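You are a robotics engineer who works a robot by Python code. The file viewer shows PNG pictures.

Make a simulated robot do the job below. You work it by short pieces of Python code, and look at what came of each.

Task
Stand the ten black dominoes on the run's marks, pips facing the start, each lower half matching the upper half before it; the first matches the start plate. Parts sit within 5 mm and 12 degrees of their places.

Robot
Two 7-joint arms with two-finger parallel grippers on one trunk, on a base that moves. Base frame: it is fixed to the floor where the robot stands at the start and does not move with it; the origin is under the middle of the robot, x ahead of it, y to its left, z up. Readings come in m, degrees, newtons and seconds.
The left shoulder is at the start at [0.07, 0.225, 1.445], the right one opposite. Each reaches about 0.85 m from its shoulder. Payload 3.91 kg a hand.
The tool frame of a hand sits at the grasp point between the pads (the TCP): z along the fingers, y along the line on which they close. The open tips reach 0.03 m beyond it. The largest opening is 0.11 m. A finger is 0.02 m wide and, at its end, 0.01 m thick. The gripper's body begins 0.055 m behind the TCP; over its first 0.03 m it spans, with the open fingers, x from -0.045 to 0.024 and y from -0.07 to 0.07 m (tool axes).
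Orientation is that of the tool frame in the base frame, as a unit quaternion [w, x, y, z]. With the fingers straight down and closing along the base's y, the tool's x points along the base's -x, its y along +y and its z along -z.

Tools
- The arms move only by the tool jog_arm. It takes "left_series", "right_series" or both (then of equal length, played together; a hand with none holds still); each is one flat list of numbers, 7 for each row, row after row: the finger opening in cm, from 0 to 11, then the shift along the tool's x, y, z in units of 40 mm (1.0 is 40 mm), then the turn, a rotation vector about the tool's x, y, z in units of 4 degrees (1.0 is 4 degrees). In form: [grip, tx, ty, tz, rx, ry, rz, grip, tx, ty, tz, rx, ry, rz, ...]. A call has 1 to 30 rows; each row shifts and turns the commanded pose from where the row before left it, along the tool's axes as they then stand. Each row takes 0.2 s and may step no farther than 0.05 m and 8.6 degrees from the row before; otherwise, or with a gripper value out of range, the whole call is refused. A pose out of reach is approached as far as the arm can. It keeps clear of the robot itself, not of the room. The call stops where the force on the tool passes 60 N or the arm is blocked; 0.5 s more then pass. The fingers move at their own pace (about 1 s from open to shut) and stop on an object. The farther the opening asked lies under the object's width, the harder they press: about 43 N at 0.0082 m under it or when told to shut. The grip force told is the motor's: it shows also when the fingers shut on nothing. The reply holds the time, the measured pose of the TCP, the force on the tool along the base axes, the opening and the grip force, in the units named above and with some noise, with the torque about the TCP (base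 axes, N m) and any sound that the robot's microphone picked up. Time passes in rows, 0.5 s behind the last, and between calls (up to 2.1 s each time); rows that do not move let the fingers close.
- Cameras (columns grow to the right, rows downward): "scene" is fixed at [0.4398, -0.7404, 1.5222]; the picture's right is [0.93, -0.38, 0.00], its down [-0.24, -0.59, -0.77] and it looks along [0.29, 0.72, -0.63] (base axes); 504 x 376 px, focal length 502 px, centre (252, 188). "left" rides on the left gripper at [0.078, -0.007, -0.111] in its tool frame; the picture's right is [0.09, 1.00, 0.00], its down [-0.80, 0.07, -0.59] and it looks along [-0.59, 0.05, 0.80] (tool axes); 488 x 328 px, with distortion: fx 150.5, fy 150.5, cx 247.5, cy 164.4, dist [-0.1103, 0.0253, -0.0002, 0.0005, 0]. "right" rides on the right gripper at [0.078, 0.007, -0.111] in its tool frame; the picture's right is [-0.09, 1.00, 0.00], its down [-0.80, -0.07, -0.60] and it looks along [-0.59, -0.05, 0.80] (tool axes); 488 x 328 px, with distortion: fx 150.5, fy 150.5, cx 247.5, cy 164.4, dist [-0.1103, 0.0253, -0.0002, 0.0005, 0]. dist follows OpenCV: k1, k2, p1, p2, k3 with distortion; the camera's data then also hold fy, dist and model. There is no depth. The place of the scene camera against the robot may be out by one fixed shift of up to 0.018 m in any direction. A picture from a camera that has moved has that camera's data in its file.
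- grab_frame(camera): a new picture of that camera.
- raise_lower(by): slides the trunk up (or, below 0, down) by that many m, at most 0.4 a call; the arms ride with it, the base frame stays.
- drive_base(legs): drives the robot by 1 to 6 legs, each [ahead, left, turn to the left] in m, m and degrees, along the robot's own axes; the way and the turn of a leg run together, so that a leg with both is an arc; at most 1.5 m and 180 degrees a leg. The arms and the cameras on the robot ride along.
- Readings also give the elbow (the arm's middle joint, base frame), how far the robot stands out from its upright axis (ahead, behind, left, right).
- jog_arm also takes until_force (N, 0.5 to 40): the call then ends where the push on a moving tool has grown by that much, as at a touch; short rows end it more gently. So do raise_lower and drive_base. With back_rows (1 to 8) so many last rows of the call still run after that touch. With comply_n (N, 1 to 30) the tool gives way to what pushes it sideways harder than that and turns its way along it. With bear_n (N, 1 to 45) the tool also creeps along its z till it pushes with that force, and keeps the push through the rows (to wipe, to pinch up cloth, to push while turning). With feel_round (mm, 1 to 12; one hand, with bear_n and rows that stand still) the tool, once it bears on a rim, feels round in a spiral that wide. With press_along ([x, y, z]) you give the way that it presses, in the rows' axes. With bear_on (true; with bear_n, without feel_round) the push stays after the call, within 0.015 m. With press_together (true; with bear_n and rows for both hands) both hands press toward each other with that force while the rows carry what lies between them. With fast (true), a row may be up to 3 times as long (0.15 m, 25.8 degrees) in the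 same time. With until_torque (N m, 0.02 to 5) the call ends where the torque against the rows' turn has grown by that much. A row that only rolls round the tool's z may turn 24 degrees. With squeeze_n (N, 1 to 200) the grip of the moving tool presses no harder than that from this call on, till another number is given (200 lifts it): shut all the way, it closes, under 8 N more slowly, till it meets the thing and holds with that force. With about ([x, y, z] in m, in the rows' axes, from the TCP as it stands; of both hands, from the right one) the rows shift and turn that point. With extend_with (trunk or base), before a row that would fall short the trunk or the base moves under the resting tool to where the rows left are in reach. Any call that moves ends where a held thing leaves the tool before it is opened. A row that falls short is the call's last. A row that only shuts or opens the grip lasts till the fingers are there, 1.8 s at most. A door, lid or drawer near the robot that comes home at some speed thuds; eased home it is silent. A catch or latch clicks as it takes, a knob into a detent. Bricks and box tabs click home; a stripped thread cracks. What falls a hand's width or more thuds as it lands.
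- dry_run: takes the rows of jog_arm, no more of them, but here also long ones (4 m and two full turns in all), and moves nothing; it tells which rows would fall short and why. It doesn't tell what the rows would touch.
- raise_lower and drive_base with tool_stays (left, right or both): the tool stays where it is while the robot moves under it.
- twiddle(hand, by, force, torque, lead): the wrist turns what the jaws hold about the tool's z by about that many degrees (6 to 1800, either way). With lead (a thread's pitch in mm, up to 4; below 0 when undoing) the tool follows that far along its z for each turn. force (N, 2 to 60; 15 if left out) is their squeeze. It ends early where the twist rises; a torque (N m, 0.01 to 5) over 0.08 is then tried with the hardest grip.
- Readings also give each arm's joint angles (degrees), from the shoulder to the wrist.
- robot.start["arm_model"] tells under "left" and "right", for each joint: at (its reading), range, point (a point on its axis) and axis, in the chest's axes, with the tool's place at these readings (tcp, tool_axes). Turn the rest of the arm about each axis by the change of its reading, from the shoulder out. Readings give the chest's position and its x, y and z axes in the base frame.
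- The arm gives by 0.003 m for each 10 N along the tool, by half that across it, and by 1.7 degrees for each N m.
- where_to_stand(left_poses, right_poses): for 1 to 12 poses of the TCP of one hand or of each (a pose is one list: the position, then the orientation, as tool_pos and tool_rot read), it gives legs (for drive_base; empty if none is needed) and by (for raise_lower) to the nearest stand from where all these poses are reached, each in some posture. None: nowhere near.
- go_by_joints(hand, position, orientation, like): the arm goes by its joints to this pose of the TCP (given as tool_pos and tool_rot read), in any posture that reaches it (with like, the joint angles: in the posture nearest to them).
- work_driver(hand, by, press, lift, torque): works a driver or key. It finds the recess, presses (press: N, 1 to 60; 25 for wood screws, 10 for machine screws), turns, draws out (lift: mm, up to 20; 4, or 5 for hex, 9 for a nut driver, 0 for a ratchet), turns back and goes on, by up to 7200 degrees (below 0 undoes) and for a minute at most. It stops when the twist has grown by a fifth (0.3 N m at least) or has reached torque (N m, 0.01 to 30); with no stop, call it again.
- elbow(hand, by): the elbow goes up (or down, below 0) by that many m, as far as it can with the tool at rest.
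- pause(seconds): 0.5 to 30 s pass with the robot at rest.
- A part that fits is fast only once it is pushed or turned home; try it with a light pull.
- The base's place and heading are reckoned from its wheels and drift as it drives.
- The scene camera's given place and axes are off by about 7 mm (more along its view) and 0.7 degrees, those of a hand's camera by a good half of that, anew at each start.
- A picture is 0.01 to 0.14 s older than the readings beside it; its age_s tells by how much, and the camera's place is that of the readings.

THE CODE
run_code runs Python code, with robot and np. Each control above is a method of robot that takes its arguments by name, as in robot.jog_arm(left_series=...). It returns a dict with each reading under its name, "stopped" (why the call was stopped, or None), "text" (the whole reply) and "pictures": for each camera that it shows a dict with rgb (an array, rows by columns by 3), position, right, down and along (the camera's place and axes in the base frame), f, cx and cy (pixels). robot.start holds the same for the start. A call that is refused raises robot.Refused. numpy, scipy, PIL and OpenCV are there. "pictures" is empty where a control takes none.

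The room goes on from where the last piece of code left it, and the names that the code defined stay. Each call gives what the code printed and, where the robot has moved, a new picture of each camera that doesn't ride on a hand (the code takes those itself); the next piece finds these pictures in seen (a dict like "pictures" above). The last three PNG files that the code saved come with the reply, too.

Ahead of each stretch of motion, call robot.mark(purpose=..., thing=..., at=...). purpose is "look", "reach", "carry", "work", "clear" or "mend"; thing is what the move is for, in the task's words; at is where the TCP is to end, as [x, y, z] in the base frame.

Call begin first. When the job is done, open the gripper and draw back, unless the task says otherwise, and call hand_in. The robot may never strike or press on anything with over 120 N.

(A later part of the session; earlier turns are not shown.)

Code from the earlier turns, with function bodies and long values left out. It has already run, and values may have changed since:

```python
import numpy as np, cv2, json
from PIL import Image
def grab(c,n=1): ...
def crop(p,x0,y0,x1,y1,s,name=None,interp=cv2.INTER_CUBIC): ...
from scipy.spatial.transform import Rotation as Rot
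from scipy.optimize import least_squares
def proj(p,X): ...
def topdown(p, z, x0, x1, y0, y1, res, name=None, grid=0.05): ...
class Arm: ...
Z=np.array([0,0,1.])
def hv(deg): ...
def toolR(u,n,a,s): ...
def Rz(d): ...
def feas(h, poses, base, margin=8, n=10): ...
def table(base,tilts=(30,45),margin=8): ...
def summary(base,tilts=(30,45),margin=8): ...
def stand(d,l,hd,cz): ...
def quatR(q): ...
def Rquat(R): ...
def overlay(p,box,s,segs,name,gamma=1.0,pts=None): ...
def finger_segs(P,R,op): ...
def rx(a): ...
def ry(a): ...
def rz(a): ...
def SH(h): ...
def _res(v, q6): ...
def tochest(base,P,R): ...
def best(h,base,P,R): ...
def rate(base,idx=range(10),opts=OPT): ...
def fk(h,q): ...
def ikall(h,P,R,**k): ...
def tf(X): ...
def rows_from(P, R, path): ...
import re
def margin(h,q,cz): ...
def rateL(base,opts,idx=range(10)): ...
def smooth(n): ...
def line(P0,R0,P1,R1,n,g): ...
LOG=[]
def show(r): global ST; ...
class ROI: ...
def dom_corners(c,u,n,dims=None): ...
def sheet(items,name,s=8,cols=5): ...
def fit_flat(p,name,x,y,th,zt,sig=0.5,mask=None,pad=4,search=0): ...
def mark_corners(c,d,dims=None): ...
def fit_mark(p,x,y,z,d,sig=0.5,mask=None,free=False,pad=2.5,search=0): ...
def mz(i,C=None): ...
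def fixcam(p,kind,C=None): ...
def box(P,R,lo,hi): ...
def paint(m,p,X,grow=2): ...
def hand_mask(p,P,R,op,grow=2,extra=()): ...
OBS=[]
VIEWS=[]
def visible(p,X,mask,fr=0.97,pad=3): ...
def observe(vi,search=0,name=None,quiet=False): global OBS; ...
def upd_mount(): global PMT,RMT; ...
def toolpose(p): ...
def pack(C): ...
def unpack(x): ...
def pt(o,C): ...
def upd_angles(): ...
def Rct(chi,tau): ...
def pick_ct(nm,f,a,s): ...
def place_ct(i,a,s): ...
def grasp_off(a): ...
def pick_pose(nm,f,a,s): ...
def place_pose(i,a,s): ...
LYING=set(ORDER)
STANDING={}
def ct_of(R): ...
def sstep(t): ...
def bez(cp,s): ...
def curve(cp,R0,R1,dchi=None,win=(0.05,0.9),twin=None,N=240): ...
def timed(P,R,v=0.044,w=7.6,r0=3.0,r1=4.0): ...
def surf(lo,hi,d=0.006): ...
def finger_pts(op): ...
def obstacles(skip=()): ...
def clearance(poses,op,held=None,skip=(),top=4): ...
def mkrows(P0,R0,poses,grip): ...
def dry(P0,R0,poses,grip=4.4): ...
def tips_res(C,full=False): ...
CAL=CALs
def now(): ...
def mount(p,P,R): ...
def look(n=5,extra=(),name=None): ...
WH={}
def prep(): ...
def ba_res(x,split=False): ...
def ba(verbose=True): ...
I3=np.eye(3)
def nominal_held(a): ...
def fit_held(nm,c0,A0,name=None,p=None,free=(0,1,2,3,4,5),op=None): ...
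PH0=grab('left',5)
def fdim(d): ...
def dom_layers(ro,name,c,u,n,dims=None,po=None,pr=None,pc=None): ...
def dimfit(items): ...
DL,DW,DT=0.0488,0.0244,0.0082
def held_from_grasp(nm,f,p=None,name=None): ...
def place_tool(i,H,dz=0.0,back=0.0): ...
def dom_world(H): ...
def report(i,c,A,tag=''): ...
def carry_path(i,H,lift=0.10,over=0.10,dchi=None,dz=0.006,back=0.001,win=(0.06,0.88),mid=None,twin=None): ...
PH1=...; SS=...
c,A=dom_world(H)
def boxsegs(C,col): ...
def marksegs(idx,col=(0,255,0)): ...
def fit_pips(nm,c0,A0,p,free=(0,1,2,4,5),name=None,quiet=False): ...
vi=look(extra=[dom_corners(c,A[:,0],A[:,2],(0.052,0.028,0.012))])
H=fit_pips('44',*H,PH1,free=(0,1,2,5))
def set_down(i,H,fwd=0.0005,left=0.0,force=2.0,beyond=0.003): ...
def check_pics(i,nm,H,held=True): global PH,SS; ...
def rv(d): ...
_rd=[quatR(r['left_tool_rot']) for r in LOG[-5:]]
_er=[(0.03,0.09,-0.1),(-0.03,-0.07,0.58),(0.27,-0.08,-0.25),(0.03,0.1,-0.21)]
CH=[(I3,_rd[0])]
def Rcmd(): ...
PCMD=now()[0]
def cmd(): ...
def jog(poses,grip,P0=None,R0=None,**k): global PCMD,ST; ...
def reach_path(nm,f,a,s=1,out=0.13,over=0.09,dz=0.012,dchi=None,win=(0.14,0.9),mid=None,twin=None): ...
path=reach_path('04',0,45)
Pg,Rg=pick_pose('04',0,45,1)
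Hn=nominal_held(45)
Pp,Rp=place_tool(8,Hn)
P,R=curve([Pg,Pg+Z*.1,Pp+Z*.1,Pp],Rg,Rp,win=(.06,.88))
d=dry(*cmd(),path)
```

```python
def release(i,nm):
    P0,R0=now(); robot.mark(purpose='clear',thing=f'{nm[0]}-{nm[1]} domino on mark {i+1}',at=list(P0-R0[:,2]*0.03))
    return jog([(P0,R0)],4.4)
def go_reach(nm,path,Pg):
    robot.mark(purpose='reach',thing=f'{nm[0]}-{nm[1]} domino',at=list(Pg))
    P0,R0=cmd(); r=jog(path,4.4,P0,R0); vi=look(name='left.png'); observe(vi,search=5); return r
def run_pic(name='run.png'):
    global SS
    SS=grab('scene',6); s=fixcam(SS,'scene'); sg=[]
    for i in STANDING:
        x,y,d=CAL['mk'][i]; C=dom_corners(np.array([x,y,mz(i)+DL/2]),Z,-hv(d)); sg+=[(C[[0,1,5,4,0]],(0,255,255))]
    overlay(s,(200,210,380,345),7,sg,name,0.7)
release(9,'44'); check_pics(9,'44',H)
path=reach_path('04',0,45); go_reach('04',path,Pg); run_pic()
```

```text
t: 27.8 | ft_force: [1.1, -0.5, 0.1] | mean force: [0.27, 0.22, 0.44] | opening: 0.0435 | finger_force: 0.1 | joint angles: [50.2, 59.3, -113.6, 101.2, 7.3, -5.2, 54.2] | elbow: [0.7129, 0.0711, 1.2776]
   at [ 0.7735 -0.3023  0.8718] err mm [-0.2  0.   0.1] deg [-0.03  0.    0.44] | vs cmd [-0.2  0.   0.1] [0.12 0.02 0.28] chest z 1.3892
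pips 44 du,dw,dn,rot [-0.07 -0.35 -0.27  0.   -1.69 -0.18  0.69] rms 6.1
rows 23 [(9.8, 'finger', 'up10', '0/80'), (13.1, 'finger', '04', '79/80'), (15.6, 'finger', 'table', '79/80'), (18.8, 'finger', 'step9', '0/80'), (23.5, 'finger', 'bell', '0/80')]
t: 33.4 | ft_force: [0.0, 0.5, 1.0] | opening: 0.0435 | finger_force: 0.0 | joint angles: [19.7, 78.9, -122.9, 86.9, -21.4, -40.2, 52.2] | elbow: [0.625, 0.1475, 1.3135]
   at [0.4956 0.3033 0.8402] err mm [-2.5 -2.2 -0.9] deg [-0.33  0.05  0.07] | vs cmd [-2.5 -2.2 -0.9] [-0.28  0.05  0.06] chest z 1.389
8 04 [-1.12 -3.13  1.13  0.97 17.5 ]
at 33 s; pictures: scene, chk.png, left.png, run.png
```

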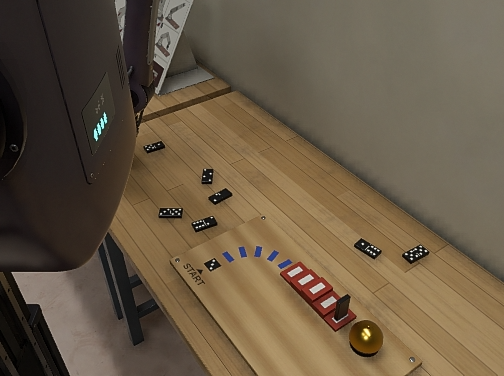

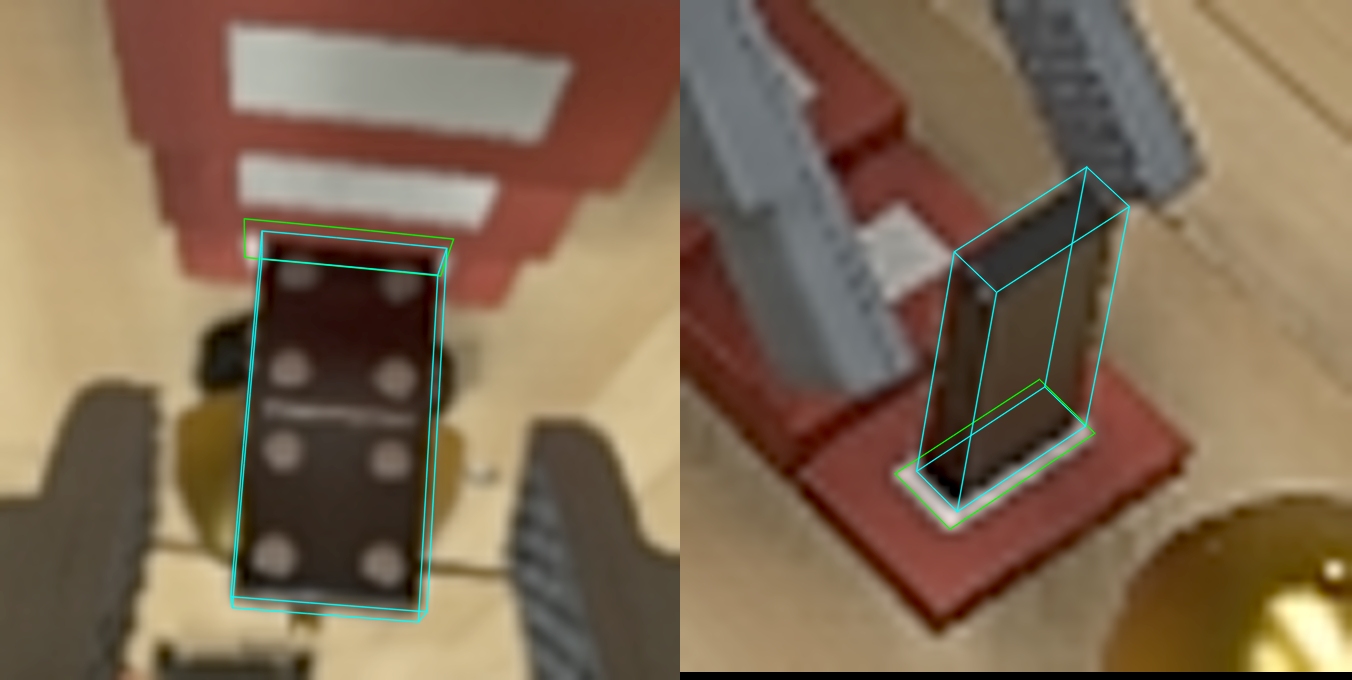

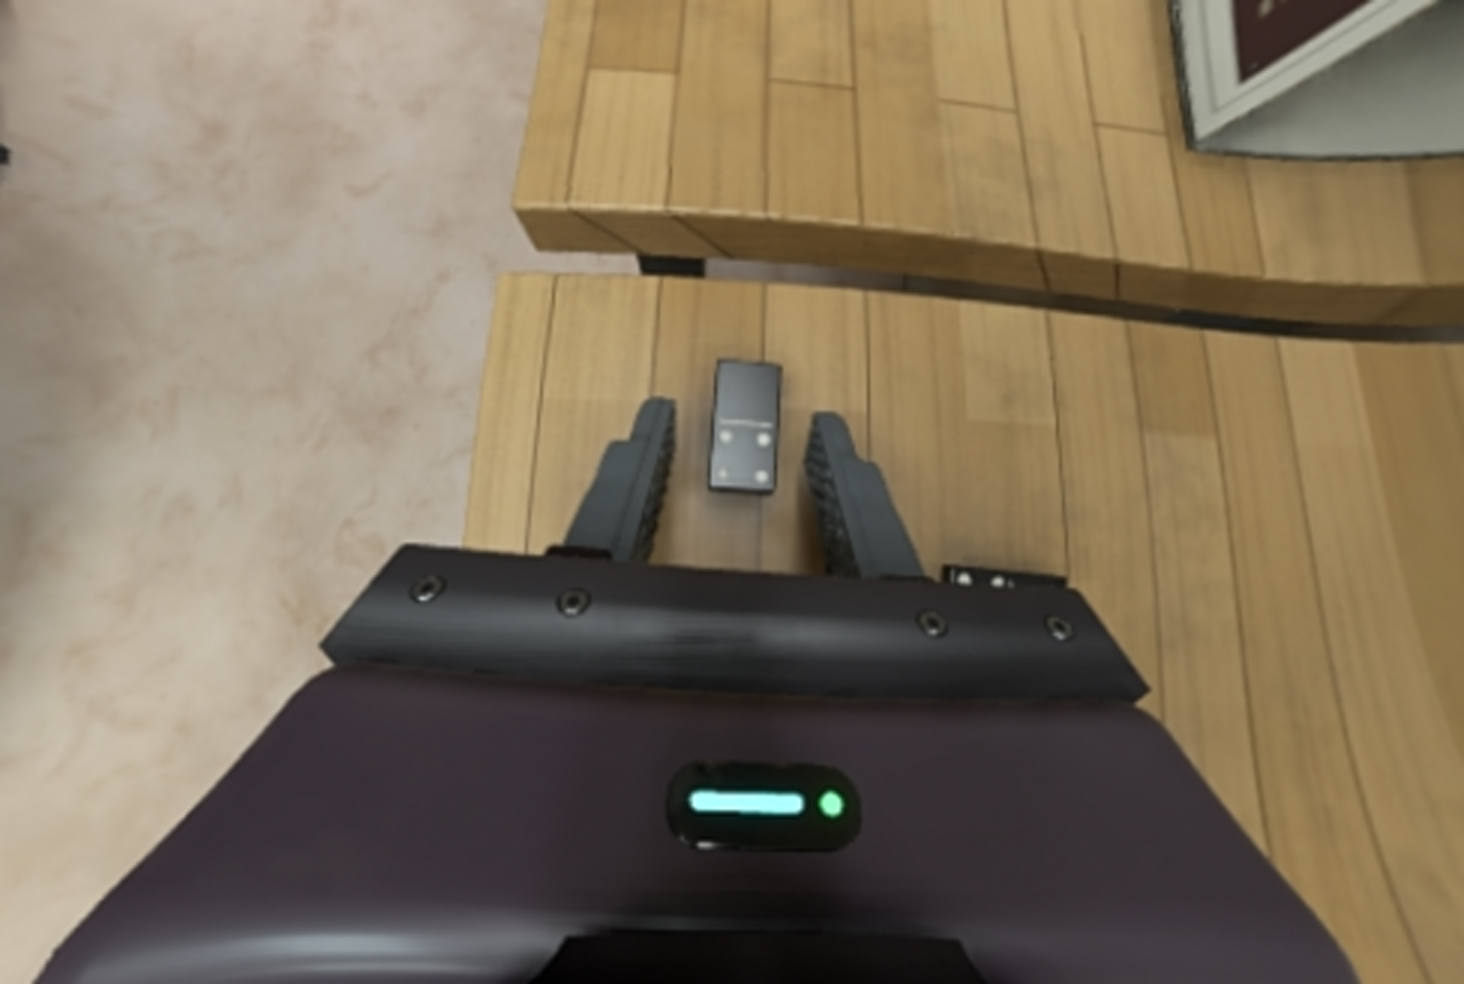

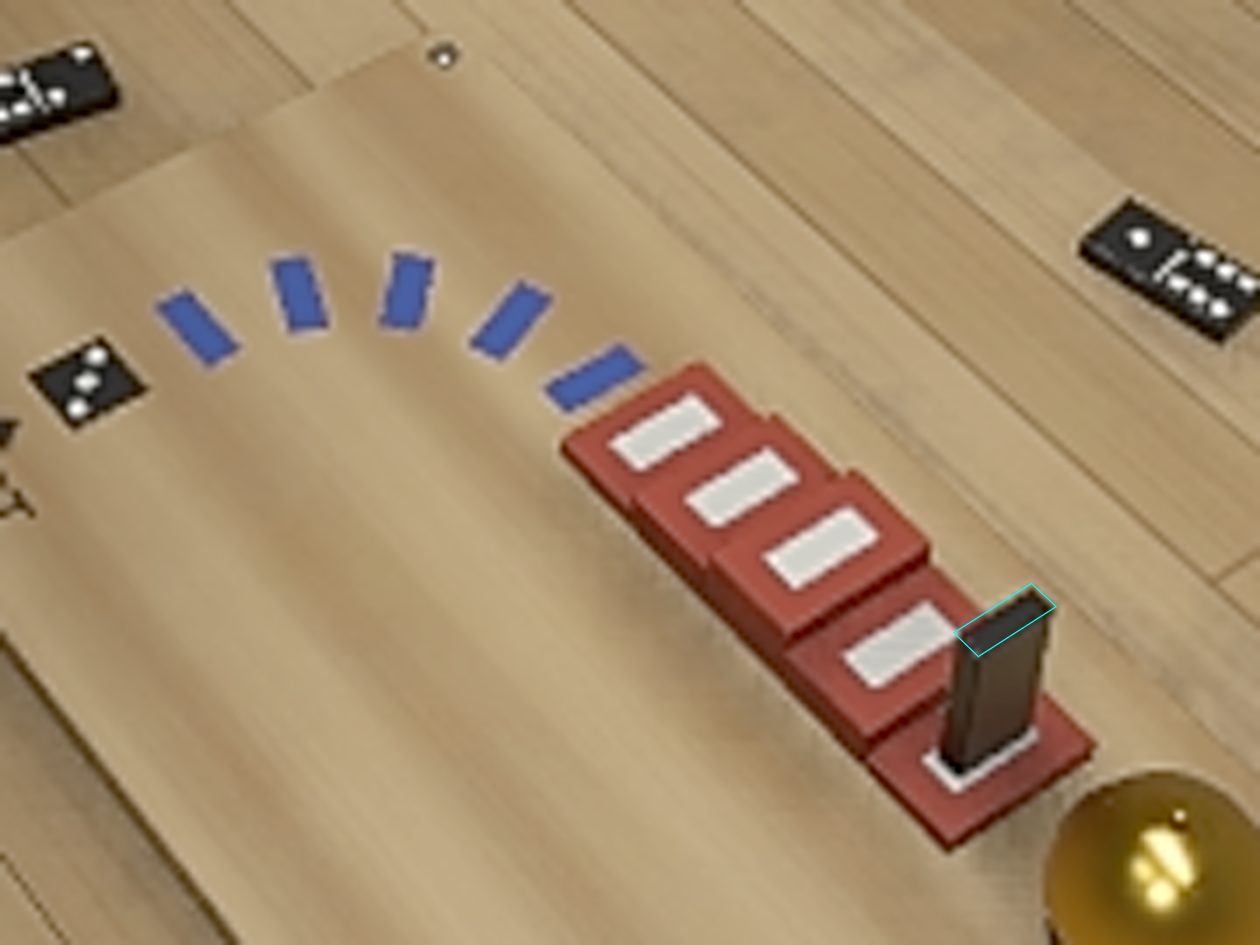

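```python
V=VIEWS[-1]; p=fixcam(V['p'],'hand'); x,y,th=CAL['dom']['04']
observe(len(VIEWS)-1,name='a.png'); v,e,ro,mod=fit_flat(p,'04',x,y,th,CAL['zt'],mask=hand_mask(p,V['P'],V['R'],V['op']))
overlay(p,(215,105,285,180),12,boxsegs(dom_corners(np.array([x,y,CAL['zt']+DT/2]),hv(th),Z),(0,255,255)),'b.png');
```

```text
8 04 [-1.11 -3.13  1.12  0.97 17.49]
at 33 s; pictures: a.png, b.png
```

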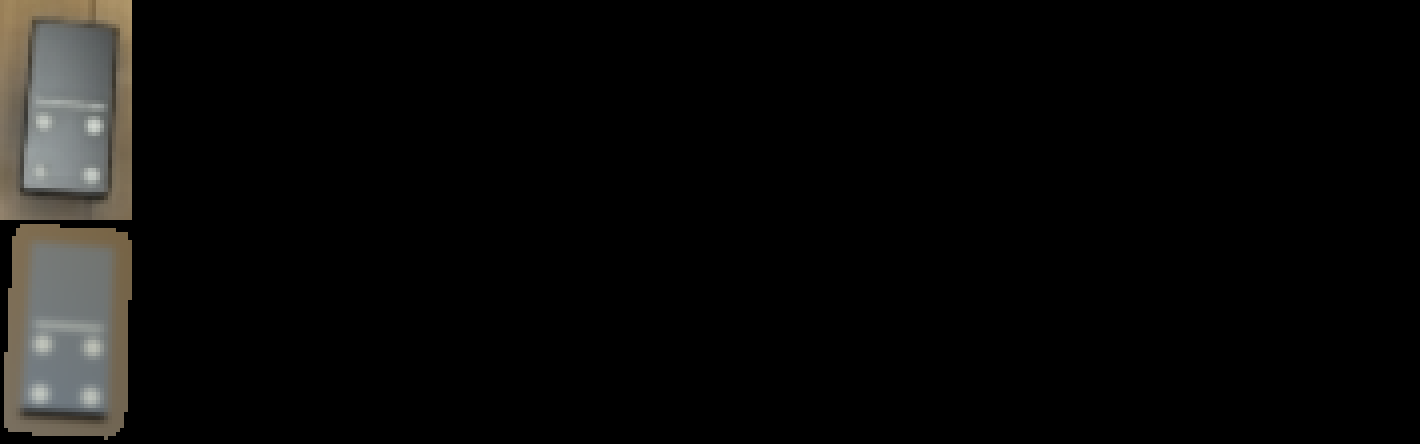

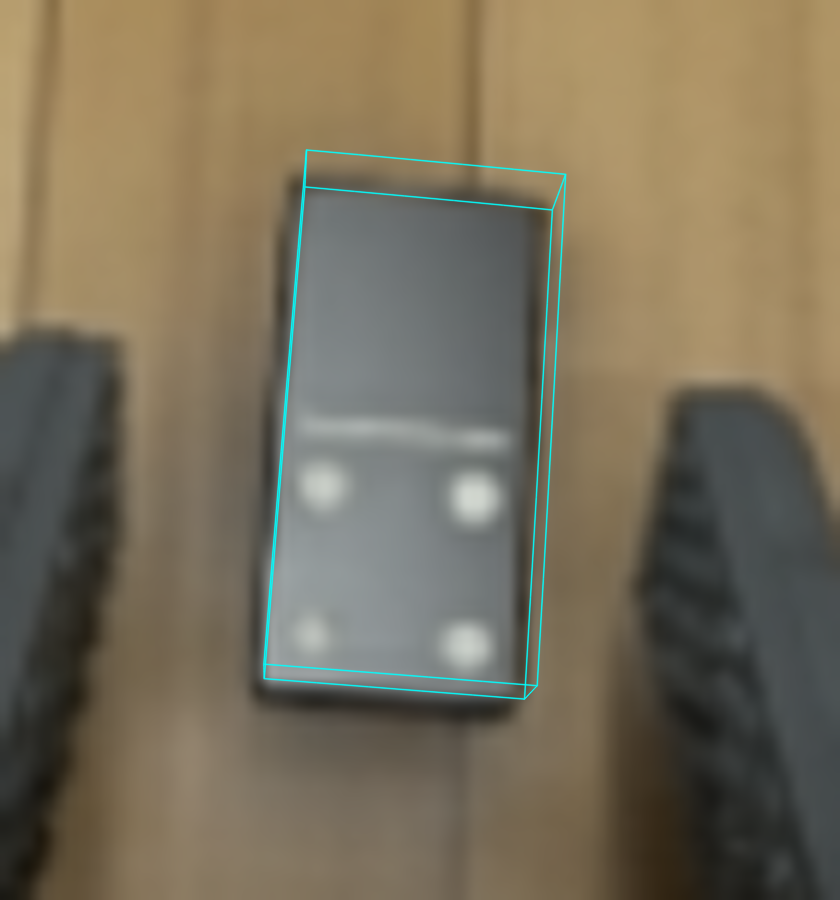

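```python
pc=robot.grab_frame(camera='left')['pictures']['left']; print('cam-derived',toolpose(pc)[0],'read',now()[0],'age',pc['age_s'])
def local_dom(nm):
    V=VIEWS[-1]; p=fixcam(V['p'],'hand'); x,y,th=CAL['dom'][nm]
    v,e,ro,mod=fit_flat(p,nm,x,y,th,CAL['zt'],mask=hand_mask(p,V['P'],V['R'],V['op']),search=5)
    print('local',nm,np.round([v[0]-x*1e3,v[1]-y*1e3,v[2]-th,e],2)); return np.array([v[0]/1e3,v[1]/1e3,(v[2]+th)/2])
def grasp(nm,f,a):
    global H,PH0
    keep=CAL['dom'][nm].copy(); CAL['dom'][nm]=local_dom(nm); P1,R1=pick_pose(nm,f,a,1); CAL['dom'][nm]=keep
    P0,R0=now(); rvv=Rot.from_matrix(R0.T@R1).as_rotvec(); path=[]
    for s,sl in ((.25,.45),(.62,.9),(.9,1),(1,1)):
        path.append((np.array([*(P0[:2]+(P1[:2]-P0[:2])*sl),P0[2]+(P1[2]-P0[2])*s]),R0@Rot.from_rotvec(rvv*sl).as_matrix()))
    r=jog(path+[path[-1]],[4.4]*4+[0],squeeze_n=18)
    PH0=grab('left',5); crop(PH0,180,95,315,200,6,'left.png')
    Hn=nominal_held(a); H=fit_pips(nm,*Hn,PH0,free=(0,1,5)); fit_pips(nm,*Hn,PH0,free=(0,1,2,5))
    LYING.discard(nm); return r
grasp('04',0,45);
```

```text
cam-derived [0.4955 0.3053 0.8413] read [0.4956 0.3033 0.8402] age 0.024
local 04 [-1.12 -3.13  1.13 17.5 ]
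t: 36.1 | ft_force: [-0.6, -0.2, 1.7] | opening: 0.0234 | finger_force: 14.3 | joint angles: [18.8, 76.1, -122.0, 84.0, -23.3, -39.5, 54.7] | elbow: [0.631, 0.1407, 1.3012]
   at [0.4972 0.3046 0.8287] err mm [-0.   2.2 -0.4] deg [ 0.44 -0.02 -0.11] | vs cmd [-1.7  0.7 -1.1] [ 0.14  0.02 -0.05] chest z 1.389
pips 04 du,dw,dn,rot [-0.91 -0.04  0.    0.    0.    0.31  0.39] rms 8.2
pips 04 du,dw,dn,rot [-1.38  0.05 -1.41  0.    0.    0.18  0.38] rms 8.1
at 36 s; pictures: scene, left.png
```

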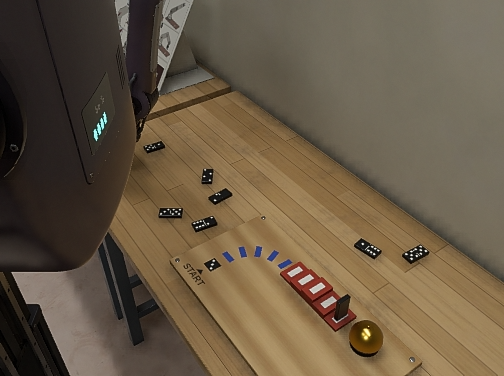

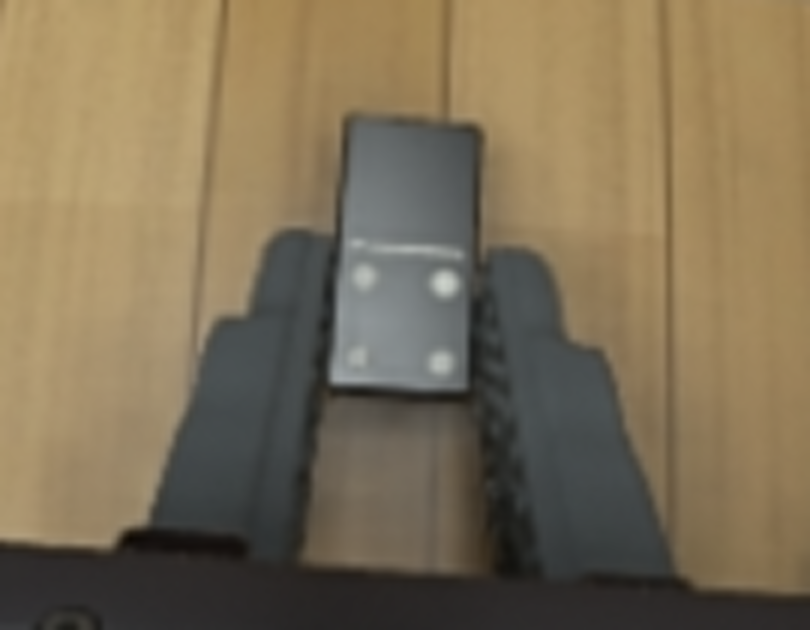

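```python
def observe(vi,search=0,name=None,quiet=False):
    V=VIEWS[vi]; p=fixcam(V['p'],V['kind']); global OBS; OBS=[o for o in OBS if o['v']!=vi]; it=[]
    mask=None
    if V['kind']!='scene':
        pp=fixcam(V['p'],'hand'); mask=hand_mask(pp,V['P'],V['R'],V['op'],extra=V.get('extra',()),grow=1)
    for nm in V['doms']:
        x,y,th=CAL['dom'][nm]; c=np.array([x,y,CAL['zt']+DT/2]); X=dom_corners(c,hv(th),Z)
        dist=np.linalg.norm(c-p['position']); el=(p['position'][2]-c[2])/dist
        if not visible(p,X,mask) or (V['kind']!='scene' and (dist>0.55 or el<0.4)): continue
        v,e,ro,mod=fit_flat(p,nm,x,y,th,CAL['zt'],mask=mask,search=search); it.append((ro,mod))
        OBS.append(dict(v=vi,t='d',k=nm,uv=proj(p,[v[0]/1e3,v[1]/1e3,CAL['zt']+0.0065])[0],th=v[2],w=p['f']/dist*el,e=e))
        if not quiet: print('  view',vi,nm,np.round([v[0]-x*1e3,v[1]-y*1e3,v[2]-th,v[3],e],2))
    for i in V['marks']:
        x,y,d=CAL['mk'][i]; c=np.array([x,y,mz(i)]); X=mark_corners(c,d)
        dist=np.linalg.norm(c-p['position']); el=(p['position'][2]-c[2])/dist
        if not visible(p,X,mask,fr=0.85) or (V['kind']!='scene' and (dist>0.45 or el<(0.55 if i>7 else 0.36))): continue
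        v,e,ro,mod=fit_mark(p,x,y,mz(i),d,mask=mask,pad=2 if p['f']/dist*el<900 else 3); it.append((ro,mod))
        OBS.append(dict(v=vi,t='m',k=i,uv=proj(p,[v[0]/1e3,v[1]/1e3,mz(i)])[0],th=v[2],w=p['f']/dist*el,e=e,sg=0.13 if V['kind']=='scene' else 0.2))
        if not quiet: print('  view',vi,'m',i+1,np.round([v[0]-x*1e3,v[1]-y*1e3,v[2]-d,v[3],e],2))
    if name and it: sheet(it,name)
def prep():
    WH.clear()
    for vi,V in enumerate(VIEWS):
        oo=[o for o in OBS if o['v']==vi]
        if not oo: continue
        p=fixcam(V['p'],V['kind']); X=np.array([pt(o,CAL) for o in oo]); u0=proj(p,X).ravel()
        cov=np.diag(np.repeat([o.get('sg',0.18 if o['t']=='d' else 0.13) for o in oo],2)**2)
        if V['kind']!='scene':
            for k in range(3):
                e=np.eye(3)[k]; j=proj(p,X+e*0.0009).ravel()-u0; cov+=np.outer(j,j)
                j=proj(p,X+np.cross(e*np.radians(0.15),X-V['P'])).ravel()-u0; cov+=np.outer(j,j)
        WH[vi]=(oo,np.linalg.cholesky(np.linalg.inv(cov)).T,np.array([o['uv'] for o in oo]))
def pose_fix(vi):
    # shift of the true tool against its reading, from what the hand camera sees
    V=VIEWS[vi]; oo=[o for o in OBS if o['v']==vi]
    if not oo: return np.zeros(3)
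    p=fixcam(V['p'],'hand'); X=np.array([pt(o,CAL) for o in oo]); uv=np.array([o['uv'] for o in oo])
    def f(d):
        Y=X-d[:3]/1e3-np.cross(np.radians(d[3:]),X-V['P'])
        return np.concatenate([(proj(p,Y)-uv).ravel()/0.25,d[:3]/1.1,d[3:]/0.15])
    d=least_squares(f,np.zeros(6),diff_step=None).x; print('  pose fix',np.round(d,2)); return d[:3]/1e3
def carry_path(i,H,lift=0.10,over=0.10,dchi=None,dz=0.008,back=0.0015,win=(0.06,0.88),mid=None,twin=None):
    P0,R0=cmd(); P1,R1=place_tool(i,H,dz,back); n=-hv(CAL['mk'][i][2])
    cp=[P0,P0+Z*lift]+([mid] if mid is not None else [])+[P1+Z*over+n*0.035,P1]
    P,R=curve(cp,R0,R1,dchi=dchi,win=win,twin=twin); path=timed(P,R,r0=3.5,r1=4.5)
    cl=clearance(list(zip(P[9::3],R[9::3])),0.0245,H,top=40)
    print('rows',len(path),cl[:3],[c for c in cl if c[2].startswith('up')][:2],[c for c in cl if c[1]=='body'][:1]); return path
def go_carry(i,nm,path):
    global H,PH1,FIX
    robot.mark(purpose='carry',thing=f'{nm[0]}-{nm[1]} domino to mark {i+1}',at=list(place_tool(i,H)[0]))
    P0,R0=cmd(); r=jog(path,0,P0,R0)
    PH1=grab('left',5); fit_pips(nm,*H,PH1,free=(0,1,2,4,5)); H2=fit_pips(nm,*H,PH1,free=(0,1,2,5))
    dn=float(np.clip((H2[0]-H[0])@H[1][:,2]*0.6,-0.0012,0.0012))
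    H=fit_pips(nm,H[0]+H[1][:,2]*dn,H[1],PH1,free=(0,1),quiet=True)
    c,A=dom_world(H); vi=look(extra=[dom_corners(c,A[:,0],A[:,2])]); observe(vi); FIX=pose_fix(vi)
    report(i,c+FIX,A,'above'); return r
def set_down(i,H,fwd=0.0008,left=0.0,force=2.0,beyond=0.004):
    P0,R0=now(); P1,R1=place_tool(i,H); d=CAL['mk'][i][2]; P1=P1+hv(d)*fwd+hv(d+90)*left-FIX
    lat=np.linalg.norm((P1-P0)[:2]); n=int(np.clip(np.ceil(lat/0.0015),3,5)); path=[]
    z1=min(P0[2],P1[2]+0.002); rv_=Rot.from_matrix(R0.T@R1).as_rotvec()
    for k in range(n):
        s=(k+1)/n; path.append((np.array([*(P0[:2]+(P1[:2]-P0[:2])*sstep(s)),P0[2]+(z1-P0[2])*s]),R0@Rot.from_rotvec(rv_*s).as_matrix()))
    path+=[(np.array([P1[0],P1[1],z]),R1) for z in np.arange(z1-0.0007,P1[2]-beyond,-0.0007)]
    r=jog(path,0,until_force=force); report(i,*dom_world(H),tag='down (reading):'); return r
ba(); path=carry_path(8,H); d=dry(*cmd(),path,0); print(d)
if d.startswith('every'): go_carry(8,'04',path); check_pics(8,'04',H)
```

```text
hand [-0.2274 -0.5969  8.1924] [-0.1369  0.2066 -0.4075] sd [0.5448 0.6336 0.7361]
scene [16.9625 -0.1733  0.7726] [-0.4034 -0.5151 -0.2583] odo [ 4.891  -4.7081 -0.0475] [ 0.0005  0.0026 -0.072 ]
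zt,zb,step [0.7998 0.8113 0.0069] sd [0.6269 0.9439 0.1355] sd dom 1.3 sd mk 1.06
rms px {0: 0.03, 1: 0.06, 2: 0.17, 3: 0.45, 4: 0.48, 5: 0.29, 6: 0.4, 7: 0.18, 8: 1.51}
rows 22 [(9.4, 'held', 'step8', '76/77'), (10.5, 'held', 'step9', '76/77'), (11.4, 'held', 'table', '0/77')] [(24.1, 'held', 'up10', '76/77'), (26.3, 'finger', 'up10', '76/77')] [(49.0, 'body', '11', '0/77')]
every row is in reach
t: 41.4 | ft_force: [0.6, -0.1, 0.3] | opening: 0.0234 | finger_force: 14.5 | joint angles: [40.8, 67.1, -102.3, 105.8, 3.3, -3.4, 47.9] | elbow: [0.6851, 0.1018, 1.2881]
   at [ 0.7649 -0.2697  0.8877] err mm [-0.6  2.2  1.1] deg [ 0.09 -0.06  0.37] | vs cmd [-0.6  2.2  1.1] [ 0.08 -0.05  0.33] chest z 1.3894
pips 04 du,dw,dn,rot [ 0.14 -0.09  0.96  0.    4.27  0.49  0.51] rms 4.9
pips 04 du,dw,dn,rot [ 0.83 -0.16  1.95  0.    0.    0.35  0.51] rms 4.8
  view 9 m 6 [ 0.37  0.3   0.31  0.6  10.36]
  view 9 m 7 [ 0.54 -0.29 -0.05  0.59 12.69]
  view 9 m 8 [ 1.01 -1.16  0.94  0.65 10.38]
  pose fix [-0.15 -1.14 -1.3   0.01 -0.   -0.05]
above mark 9: foot along -3.9 left -0.3 up 8.4 mm; lean fwd 0.1 left -0.1; yaw 0.4
pips 04 du,dw,dn,rot [ 0.04 -0.09  0.76  0.    2.01  0.36  0.51] rms 4.7
at 41 s; pictures: scene, chk.png
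```

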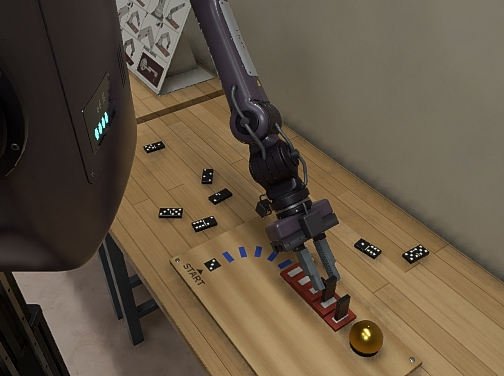

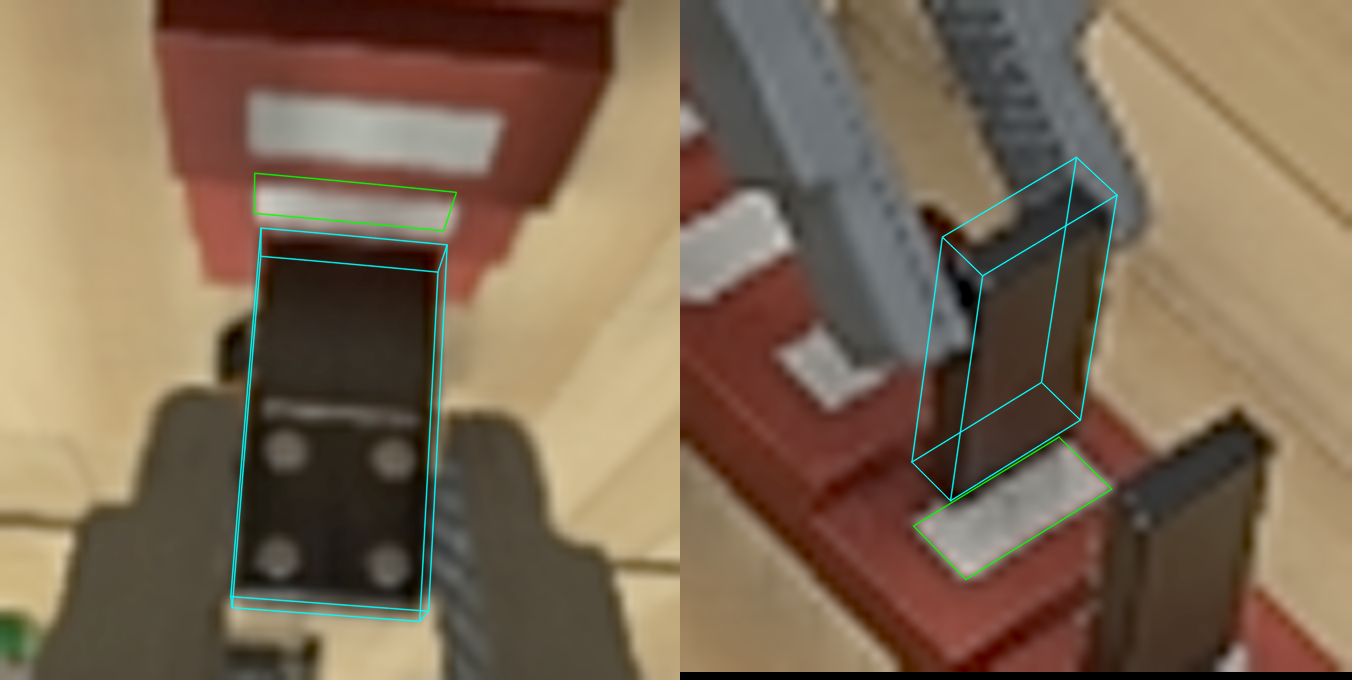

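```python
set_down(8,H,fwd=0.0003); check_pics(8,'04',H);
```

```text
t: 43.4 | ft_force: [0.0, 1.0, -0.7] | opening: 0.0234 | finger_force: 14.5 | joint angles: [40.5, 65.4, -102.1, 103.7, 3.1, -2.6, 47.9] | elbow: [0.688, 0.095, 1.2796] | stopped in row 8 (left hand): the force on the tool changed by as much as was asked; the commanded pose now lies on the row's line, as far along as the tool got
   at [ 0.7685 -0.2744  0.8786] err mm [ 2.1 -0.8  2.9] deg [ 0.02 -0.03 -0.17] | vs cmd [1.8 0.6 0. ] [ 0.09 -0.07  0.14] chest z 1.3894
down (reading): mark 9: foot along 0.5 left 2.2 up 0.6 mm; lean fwd 0.0 left -0.0; yaw -0.2
pips 04 du,dw,dn,rot [-0.18 -0.03  0.42  0.    3.4   0.24  0.57] rms 4.2
at 43 s; pictures: scene, chk.png
```

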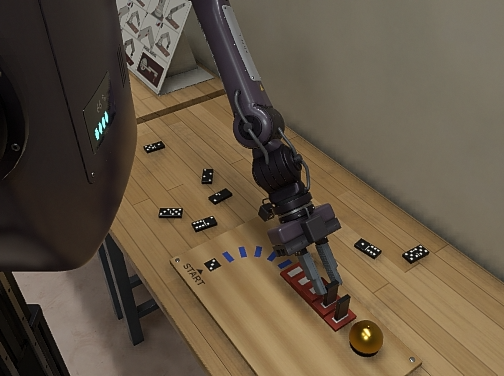

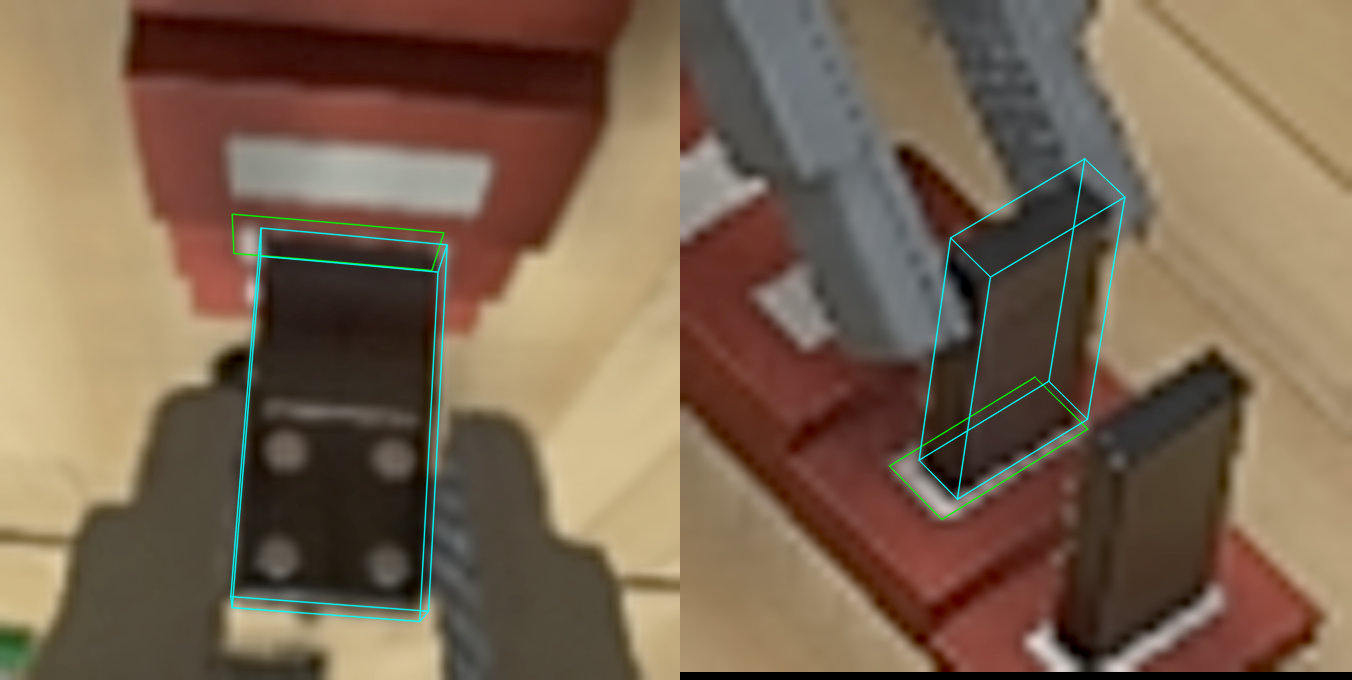

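```python
def preview(nm,f,a,i,dchi1=None,dchi2=None,**k):
    path=reach_path(nm,f,a,dchi=dchi1,**k); Pg,Rg=pick_pose(nm,f,a,1)
    Pp,Rp=place_tool(i,nominal_held(a)); P,R=curve([Pg,Pg+Z*.1,Pp+Z*.1-hv(CAL['mk'][i][2])*.035,Pp],Rg,Rp,win=(.06,.88),dchi=dchi2); p2=timed(P,R)
    d1=dry(*cmd(),path); sub=lambda p,n:[p[int(round(k))] for k in np.linspace(0,len(p)-1,n+1)[1:]]
    d2=dry(*cmd(),sub(path,14)+[(Pg,Rg)]+sub(p2,15)); print(nm,a,'reach:',d1,'\n   with carry:',d2)
    return path,Pg,d1.startswith('every') and d2.startswith('every')
STANDING[8]='04'
path,Pg,ok=preview('20',0,38,7)
if ok:
    release(8,'04'); path=reach_path('20',0,38); go_reach('20',path,Pg); run_pic()
```

```text
rows 24 [(9.8, 'finger', 'up9', '2/80'), (13.1, 'finger', '20', '79/80'), (15.6, 'finger', 'table', '79/80'), (17.8, 'finger', '22', '79/80'), (19.1, 'finger', 'step8', '0/80')]
20 38 reach: every row is in reach 
   with carry: every row is in reach
t: 44.3 | ft_force: [0.1, 0.6, 0.4] | mean force: [-0.28, 0.03, 0.38] | opening: 0.0436 | finger_force: 0.0 | joint angles: [40.5, 65.3, -102.1, 103.6, 3.1, -2.6, 47.9] | elbow: [0.688, 0.095, 1.2796]
   at [ 0.7684 -0.2743  0.8785] err mm [-0.1  0.1 -0.1] deg [ 0.1   0.06 -0.11] | vs cmd [ 1.   0.5 -0.1] [ 0.17 -0.02  0.03] chest z 1.3894
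rows 24 [(9.4, 'finger', 'up9', '2/80'), (13.1, 'finger', '20', '79/80'), (15.6, 'finger', 'table', '79/80'), (17.8, 'finger', '22', '79/80'), (19.0, 'finger', 'step8', '0/80')]
t: 49.3 | ft_force: [0.4, -0.1, -0.8] | opening: 0.0436 | finger_force: 0.0 | joint angles: [43.2, 65.5, -98.3, 59.7, -68.9, 28.4, 118.2] | elbow: [0.6926, 0.091, 1.2825]
   at [0.72   0.0644 0.8414] err mm [ 0.3  0.6 -1.2] deg [ 0.01 -0.1  -0.28] | vs cmd [ 0.3  0.6 -1.2] [ 0.01 -0.09 -0.26] chest z 1.3891
  view 10 35 [ 0.21 -0.17 -0.19  0.55 11.86]
  view 10 51 [-0.4  -1.62  0.14  0.54  9.03]
  view 10 62 [ 0.05  0.18 -0.06  0.5   8.96]
  view 10 20 [-0.36 -0.59 -0.79  0.54 16.7 ]
  view 10 m 1 [-0.12  0.04  0.2   0.75  7.46]
  view 10 m 2 [-0.32 -0.03 -0.22  0.69  8.26]
  view 10 m 3 [-0.38 -0.03  0.06  0.73  8.65]
  view 10 m 4 [-0.39  0.04 -0.51  0.73  9.09]
at 49 s; pictures: scene, left.png, run.png
```

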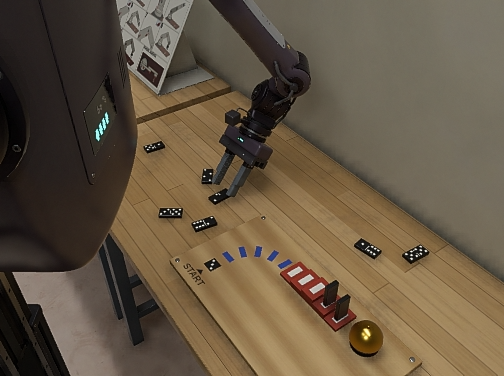

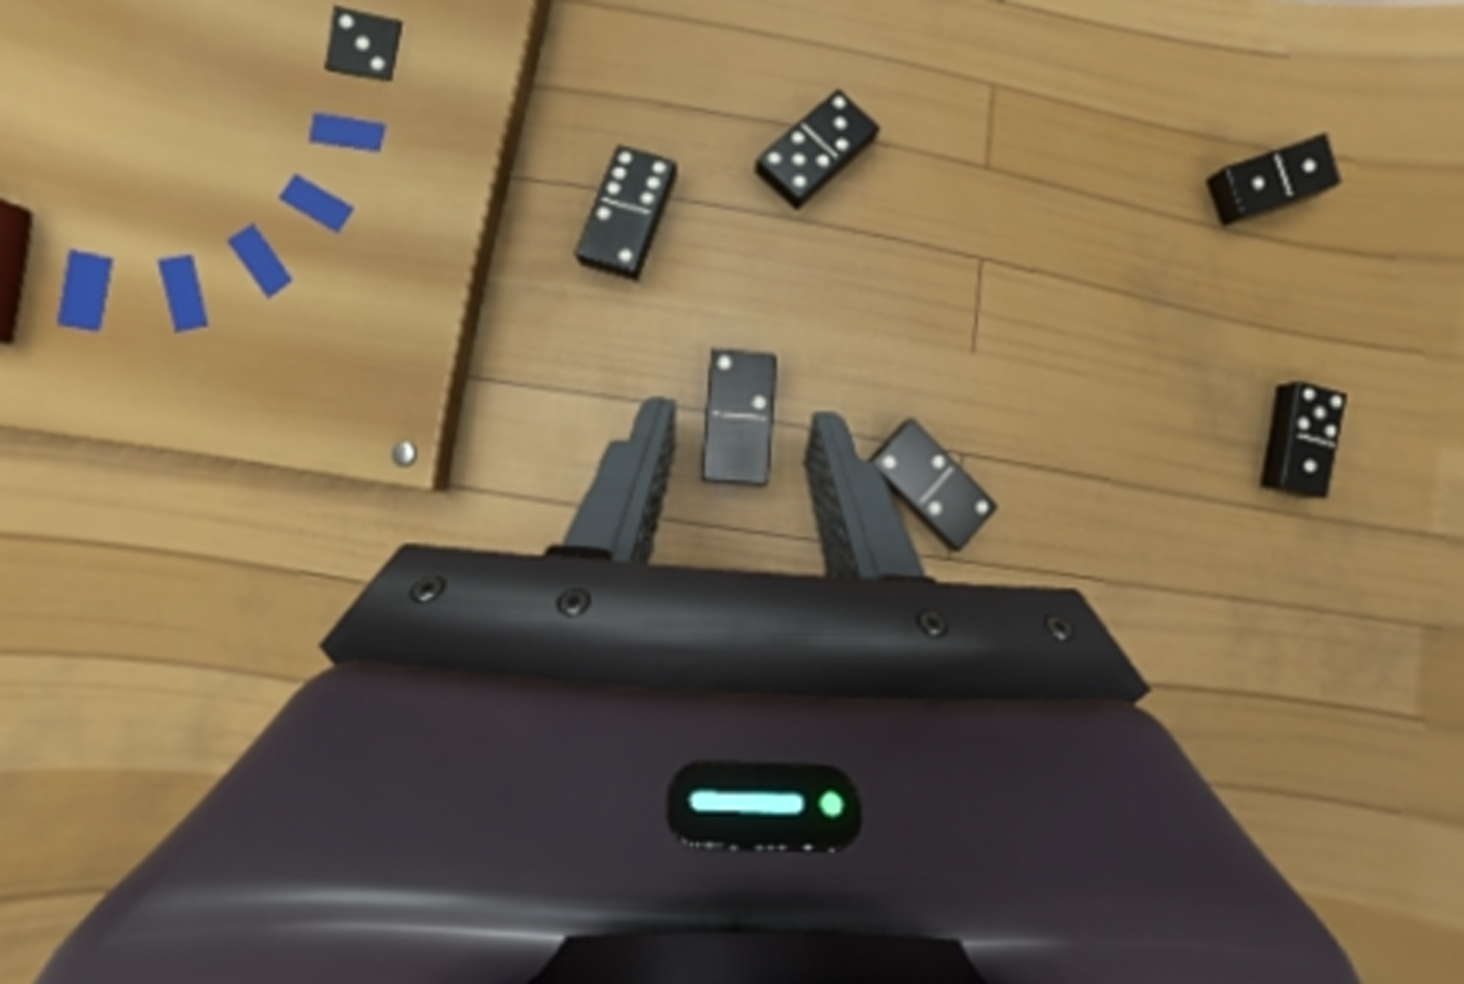

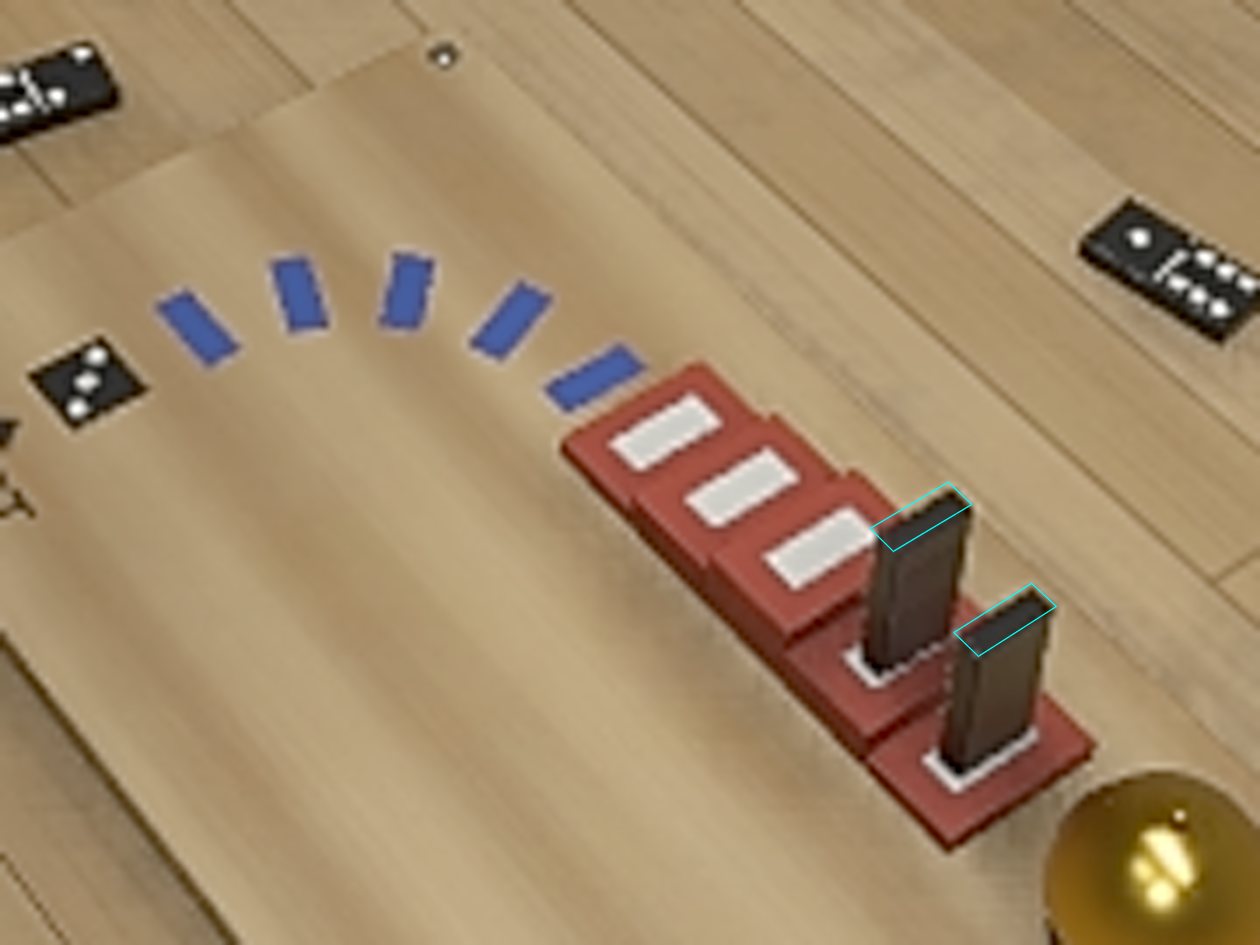

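```python
ba(); upd_angles()
def pick_and_carry(nm,f,a,i,**k):
    r=grasp(nm,f,a)
    if not 0.021<r['left_opening']<0.026: print('BAD GRIP'); return False
    path=carry_path(i,H,**k); d=dry(*cmd(),path,0); print(d)
    if not d.startswith('every') or len(path)>30: return False
    r=go_carry(i,nm,path); check_pics(i,nm,H); return r['stopped'] is None
pick_and_carry('20',0,38,7)
```

```text
hand [-0.2812 -0.3036  8.1642] [-0.0786  0.2231 -0.3893] sd [0.368  0.538  0.5603]
scene [17.4528 -2.8291  1.7688] [-0.5359 -0.548  -0.2268] odo [ 5.2543 -5.1561 -0.0478] [ 0.0004  0.0026 -0.0585]
zt,zb,step [0.8    0.8117 0.007 ] sd [0.5857 0.618  0.114 ] sd dom 1.08 sd mk 0.87
rms px {0: 0.03, 1: 0.06, 2: 0.13, 3: 0.51, 4: 0.56, 5: 0.27, 6: 0.48, 7: 0.25, 8: 1.45, 9: 0.48, 10: 0.32}
local 20 [-0.24 -0.51 -0.1  16.68]
t: 52.2 | ft_force: [-0.5, 0.3, 1.0] | opening: 0.0238 | finger_force: 16.1 | joint angles: [42.2, 63.3, -98.5, 57.0, -68.0, 29.1, 117.4] | elbow: [0.6954, 0.085, 1.2751]
   at [0.7194 0.0632 0.832 ] err mm [-0.2  0.3  1.2] deg [-0.33 -0.04  0.22] | vs cmd [0.  0.7 0.4] [-0.3  -0.13 -0.03] chest z 1.3891
pips 20 du,dw,dn,rot [-0.38 -0.07  0.    0.    0.    0.02  0.53] rms 7.7
pips 20 du,dw,dn,rot [-0.65 -0.02 -1.1   0.    0.   -0.01  0.53] rms 7.5
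rows 23 [(10.5, 'held', 'step8', '76/77'), (12.1, 'held', 'table', '0/77'), (13.1, 'finger', 'table', '0/77')] [(24.4, 'held', 'up9', '76/77'), (26.5, 'finger', 'up9', '76/77')] [(69.6, 'body', 'table', '0/77')]
every row is in reach
t: 57.2 | ft_force: [0.6, -0.2, -0.4] | opening: 0.0238 | finger_force: 16.4 | joint angles: [37.3, 70.9, -104.6, 103.9, 13.1, 7.5, 45.9] | elbow: [0.6695, 0.114, 1.2935]
   at [ 0.7585 -0.241   0.8903] err mm [ 0.5 -0.5  0.2] deg [-0.07  0.24 -0.07] | vs cmd [ 0.5 -0.5  0.2] [-0.06  0.22 -0.07] chest z 1.39
pips 20 du,dw,dn,rot [ 1.17 -0.35  3.02  0.   -6.49 -1.    0.52] rms 3.8
pips 20 du,dw,dn,rot [-0.27 -0.06 -1.74  0.    0.   -0.37  0.53] rms 3.8
  view 11 m 6 [ 1.02 -0.77  0.18  0.52 17.7 ]
  view 11 m 7 [ 0.77 -0.71  0.36  0.57 14.8 ]
  pose fix [-0.78  0.45 -0.24 -0.01  0.02  0.03]
above mark 8: foot along -0.4 left -0.6 up 7.9 mm; lean fwd -0.0 left 0.2; yaw -0.1
pips 20 du,dw,dn,rot [ 1.24 -0.32  3.99  0.   -6.26 -0.95  0.52] rms 3.8
at 57 s; pictures: scene, left.png, chk.png
```

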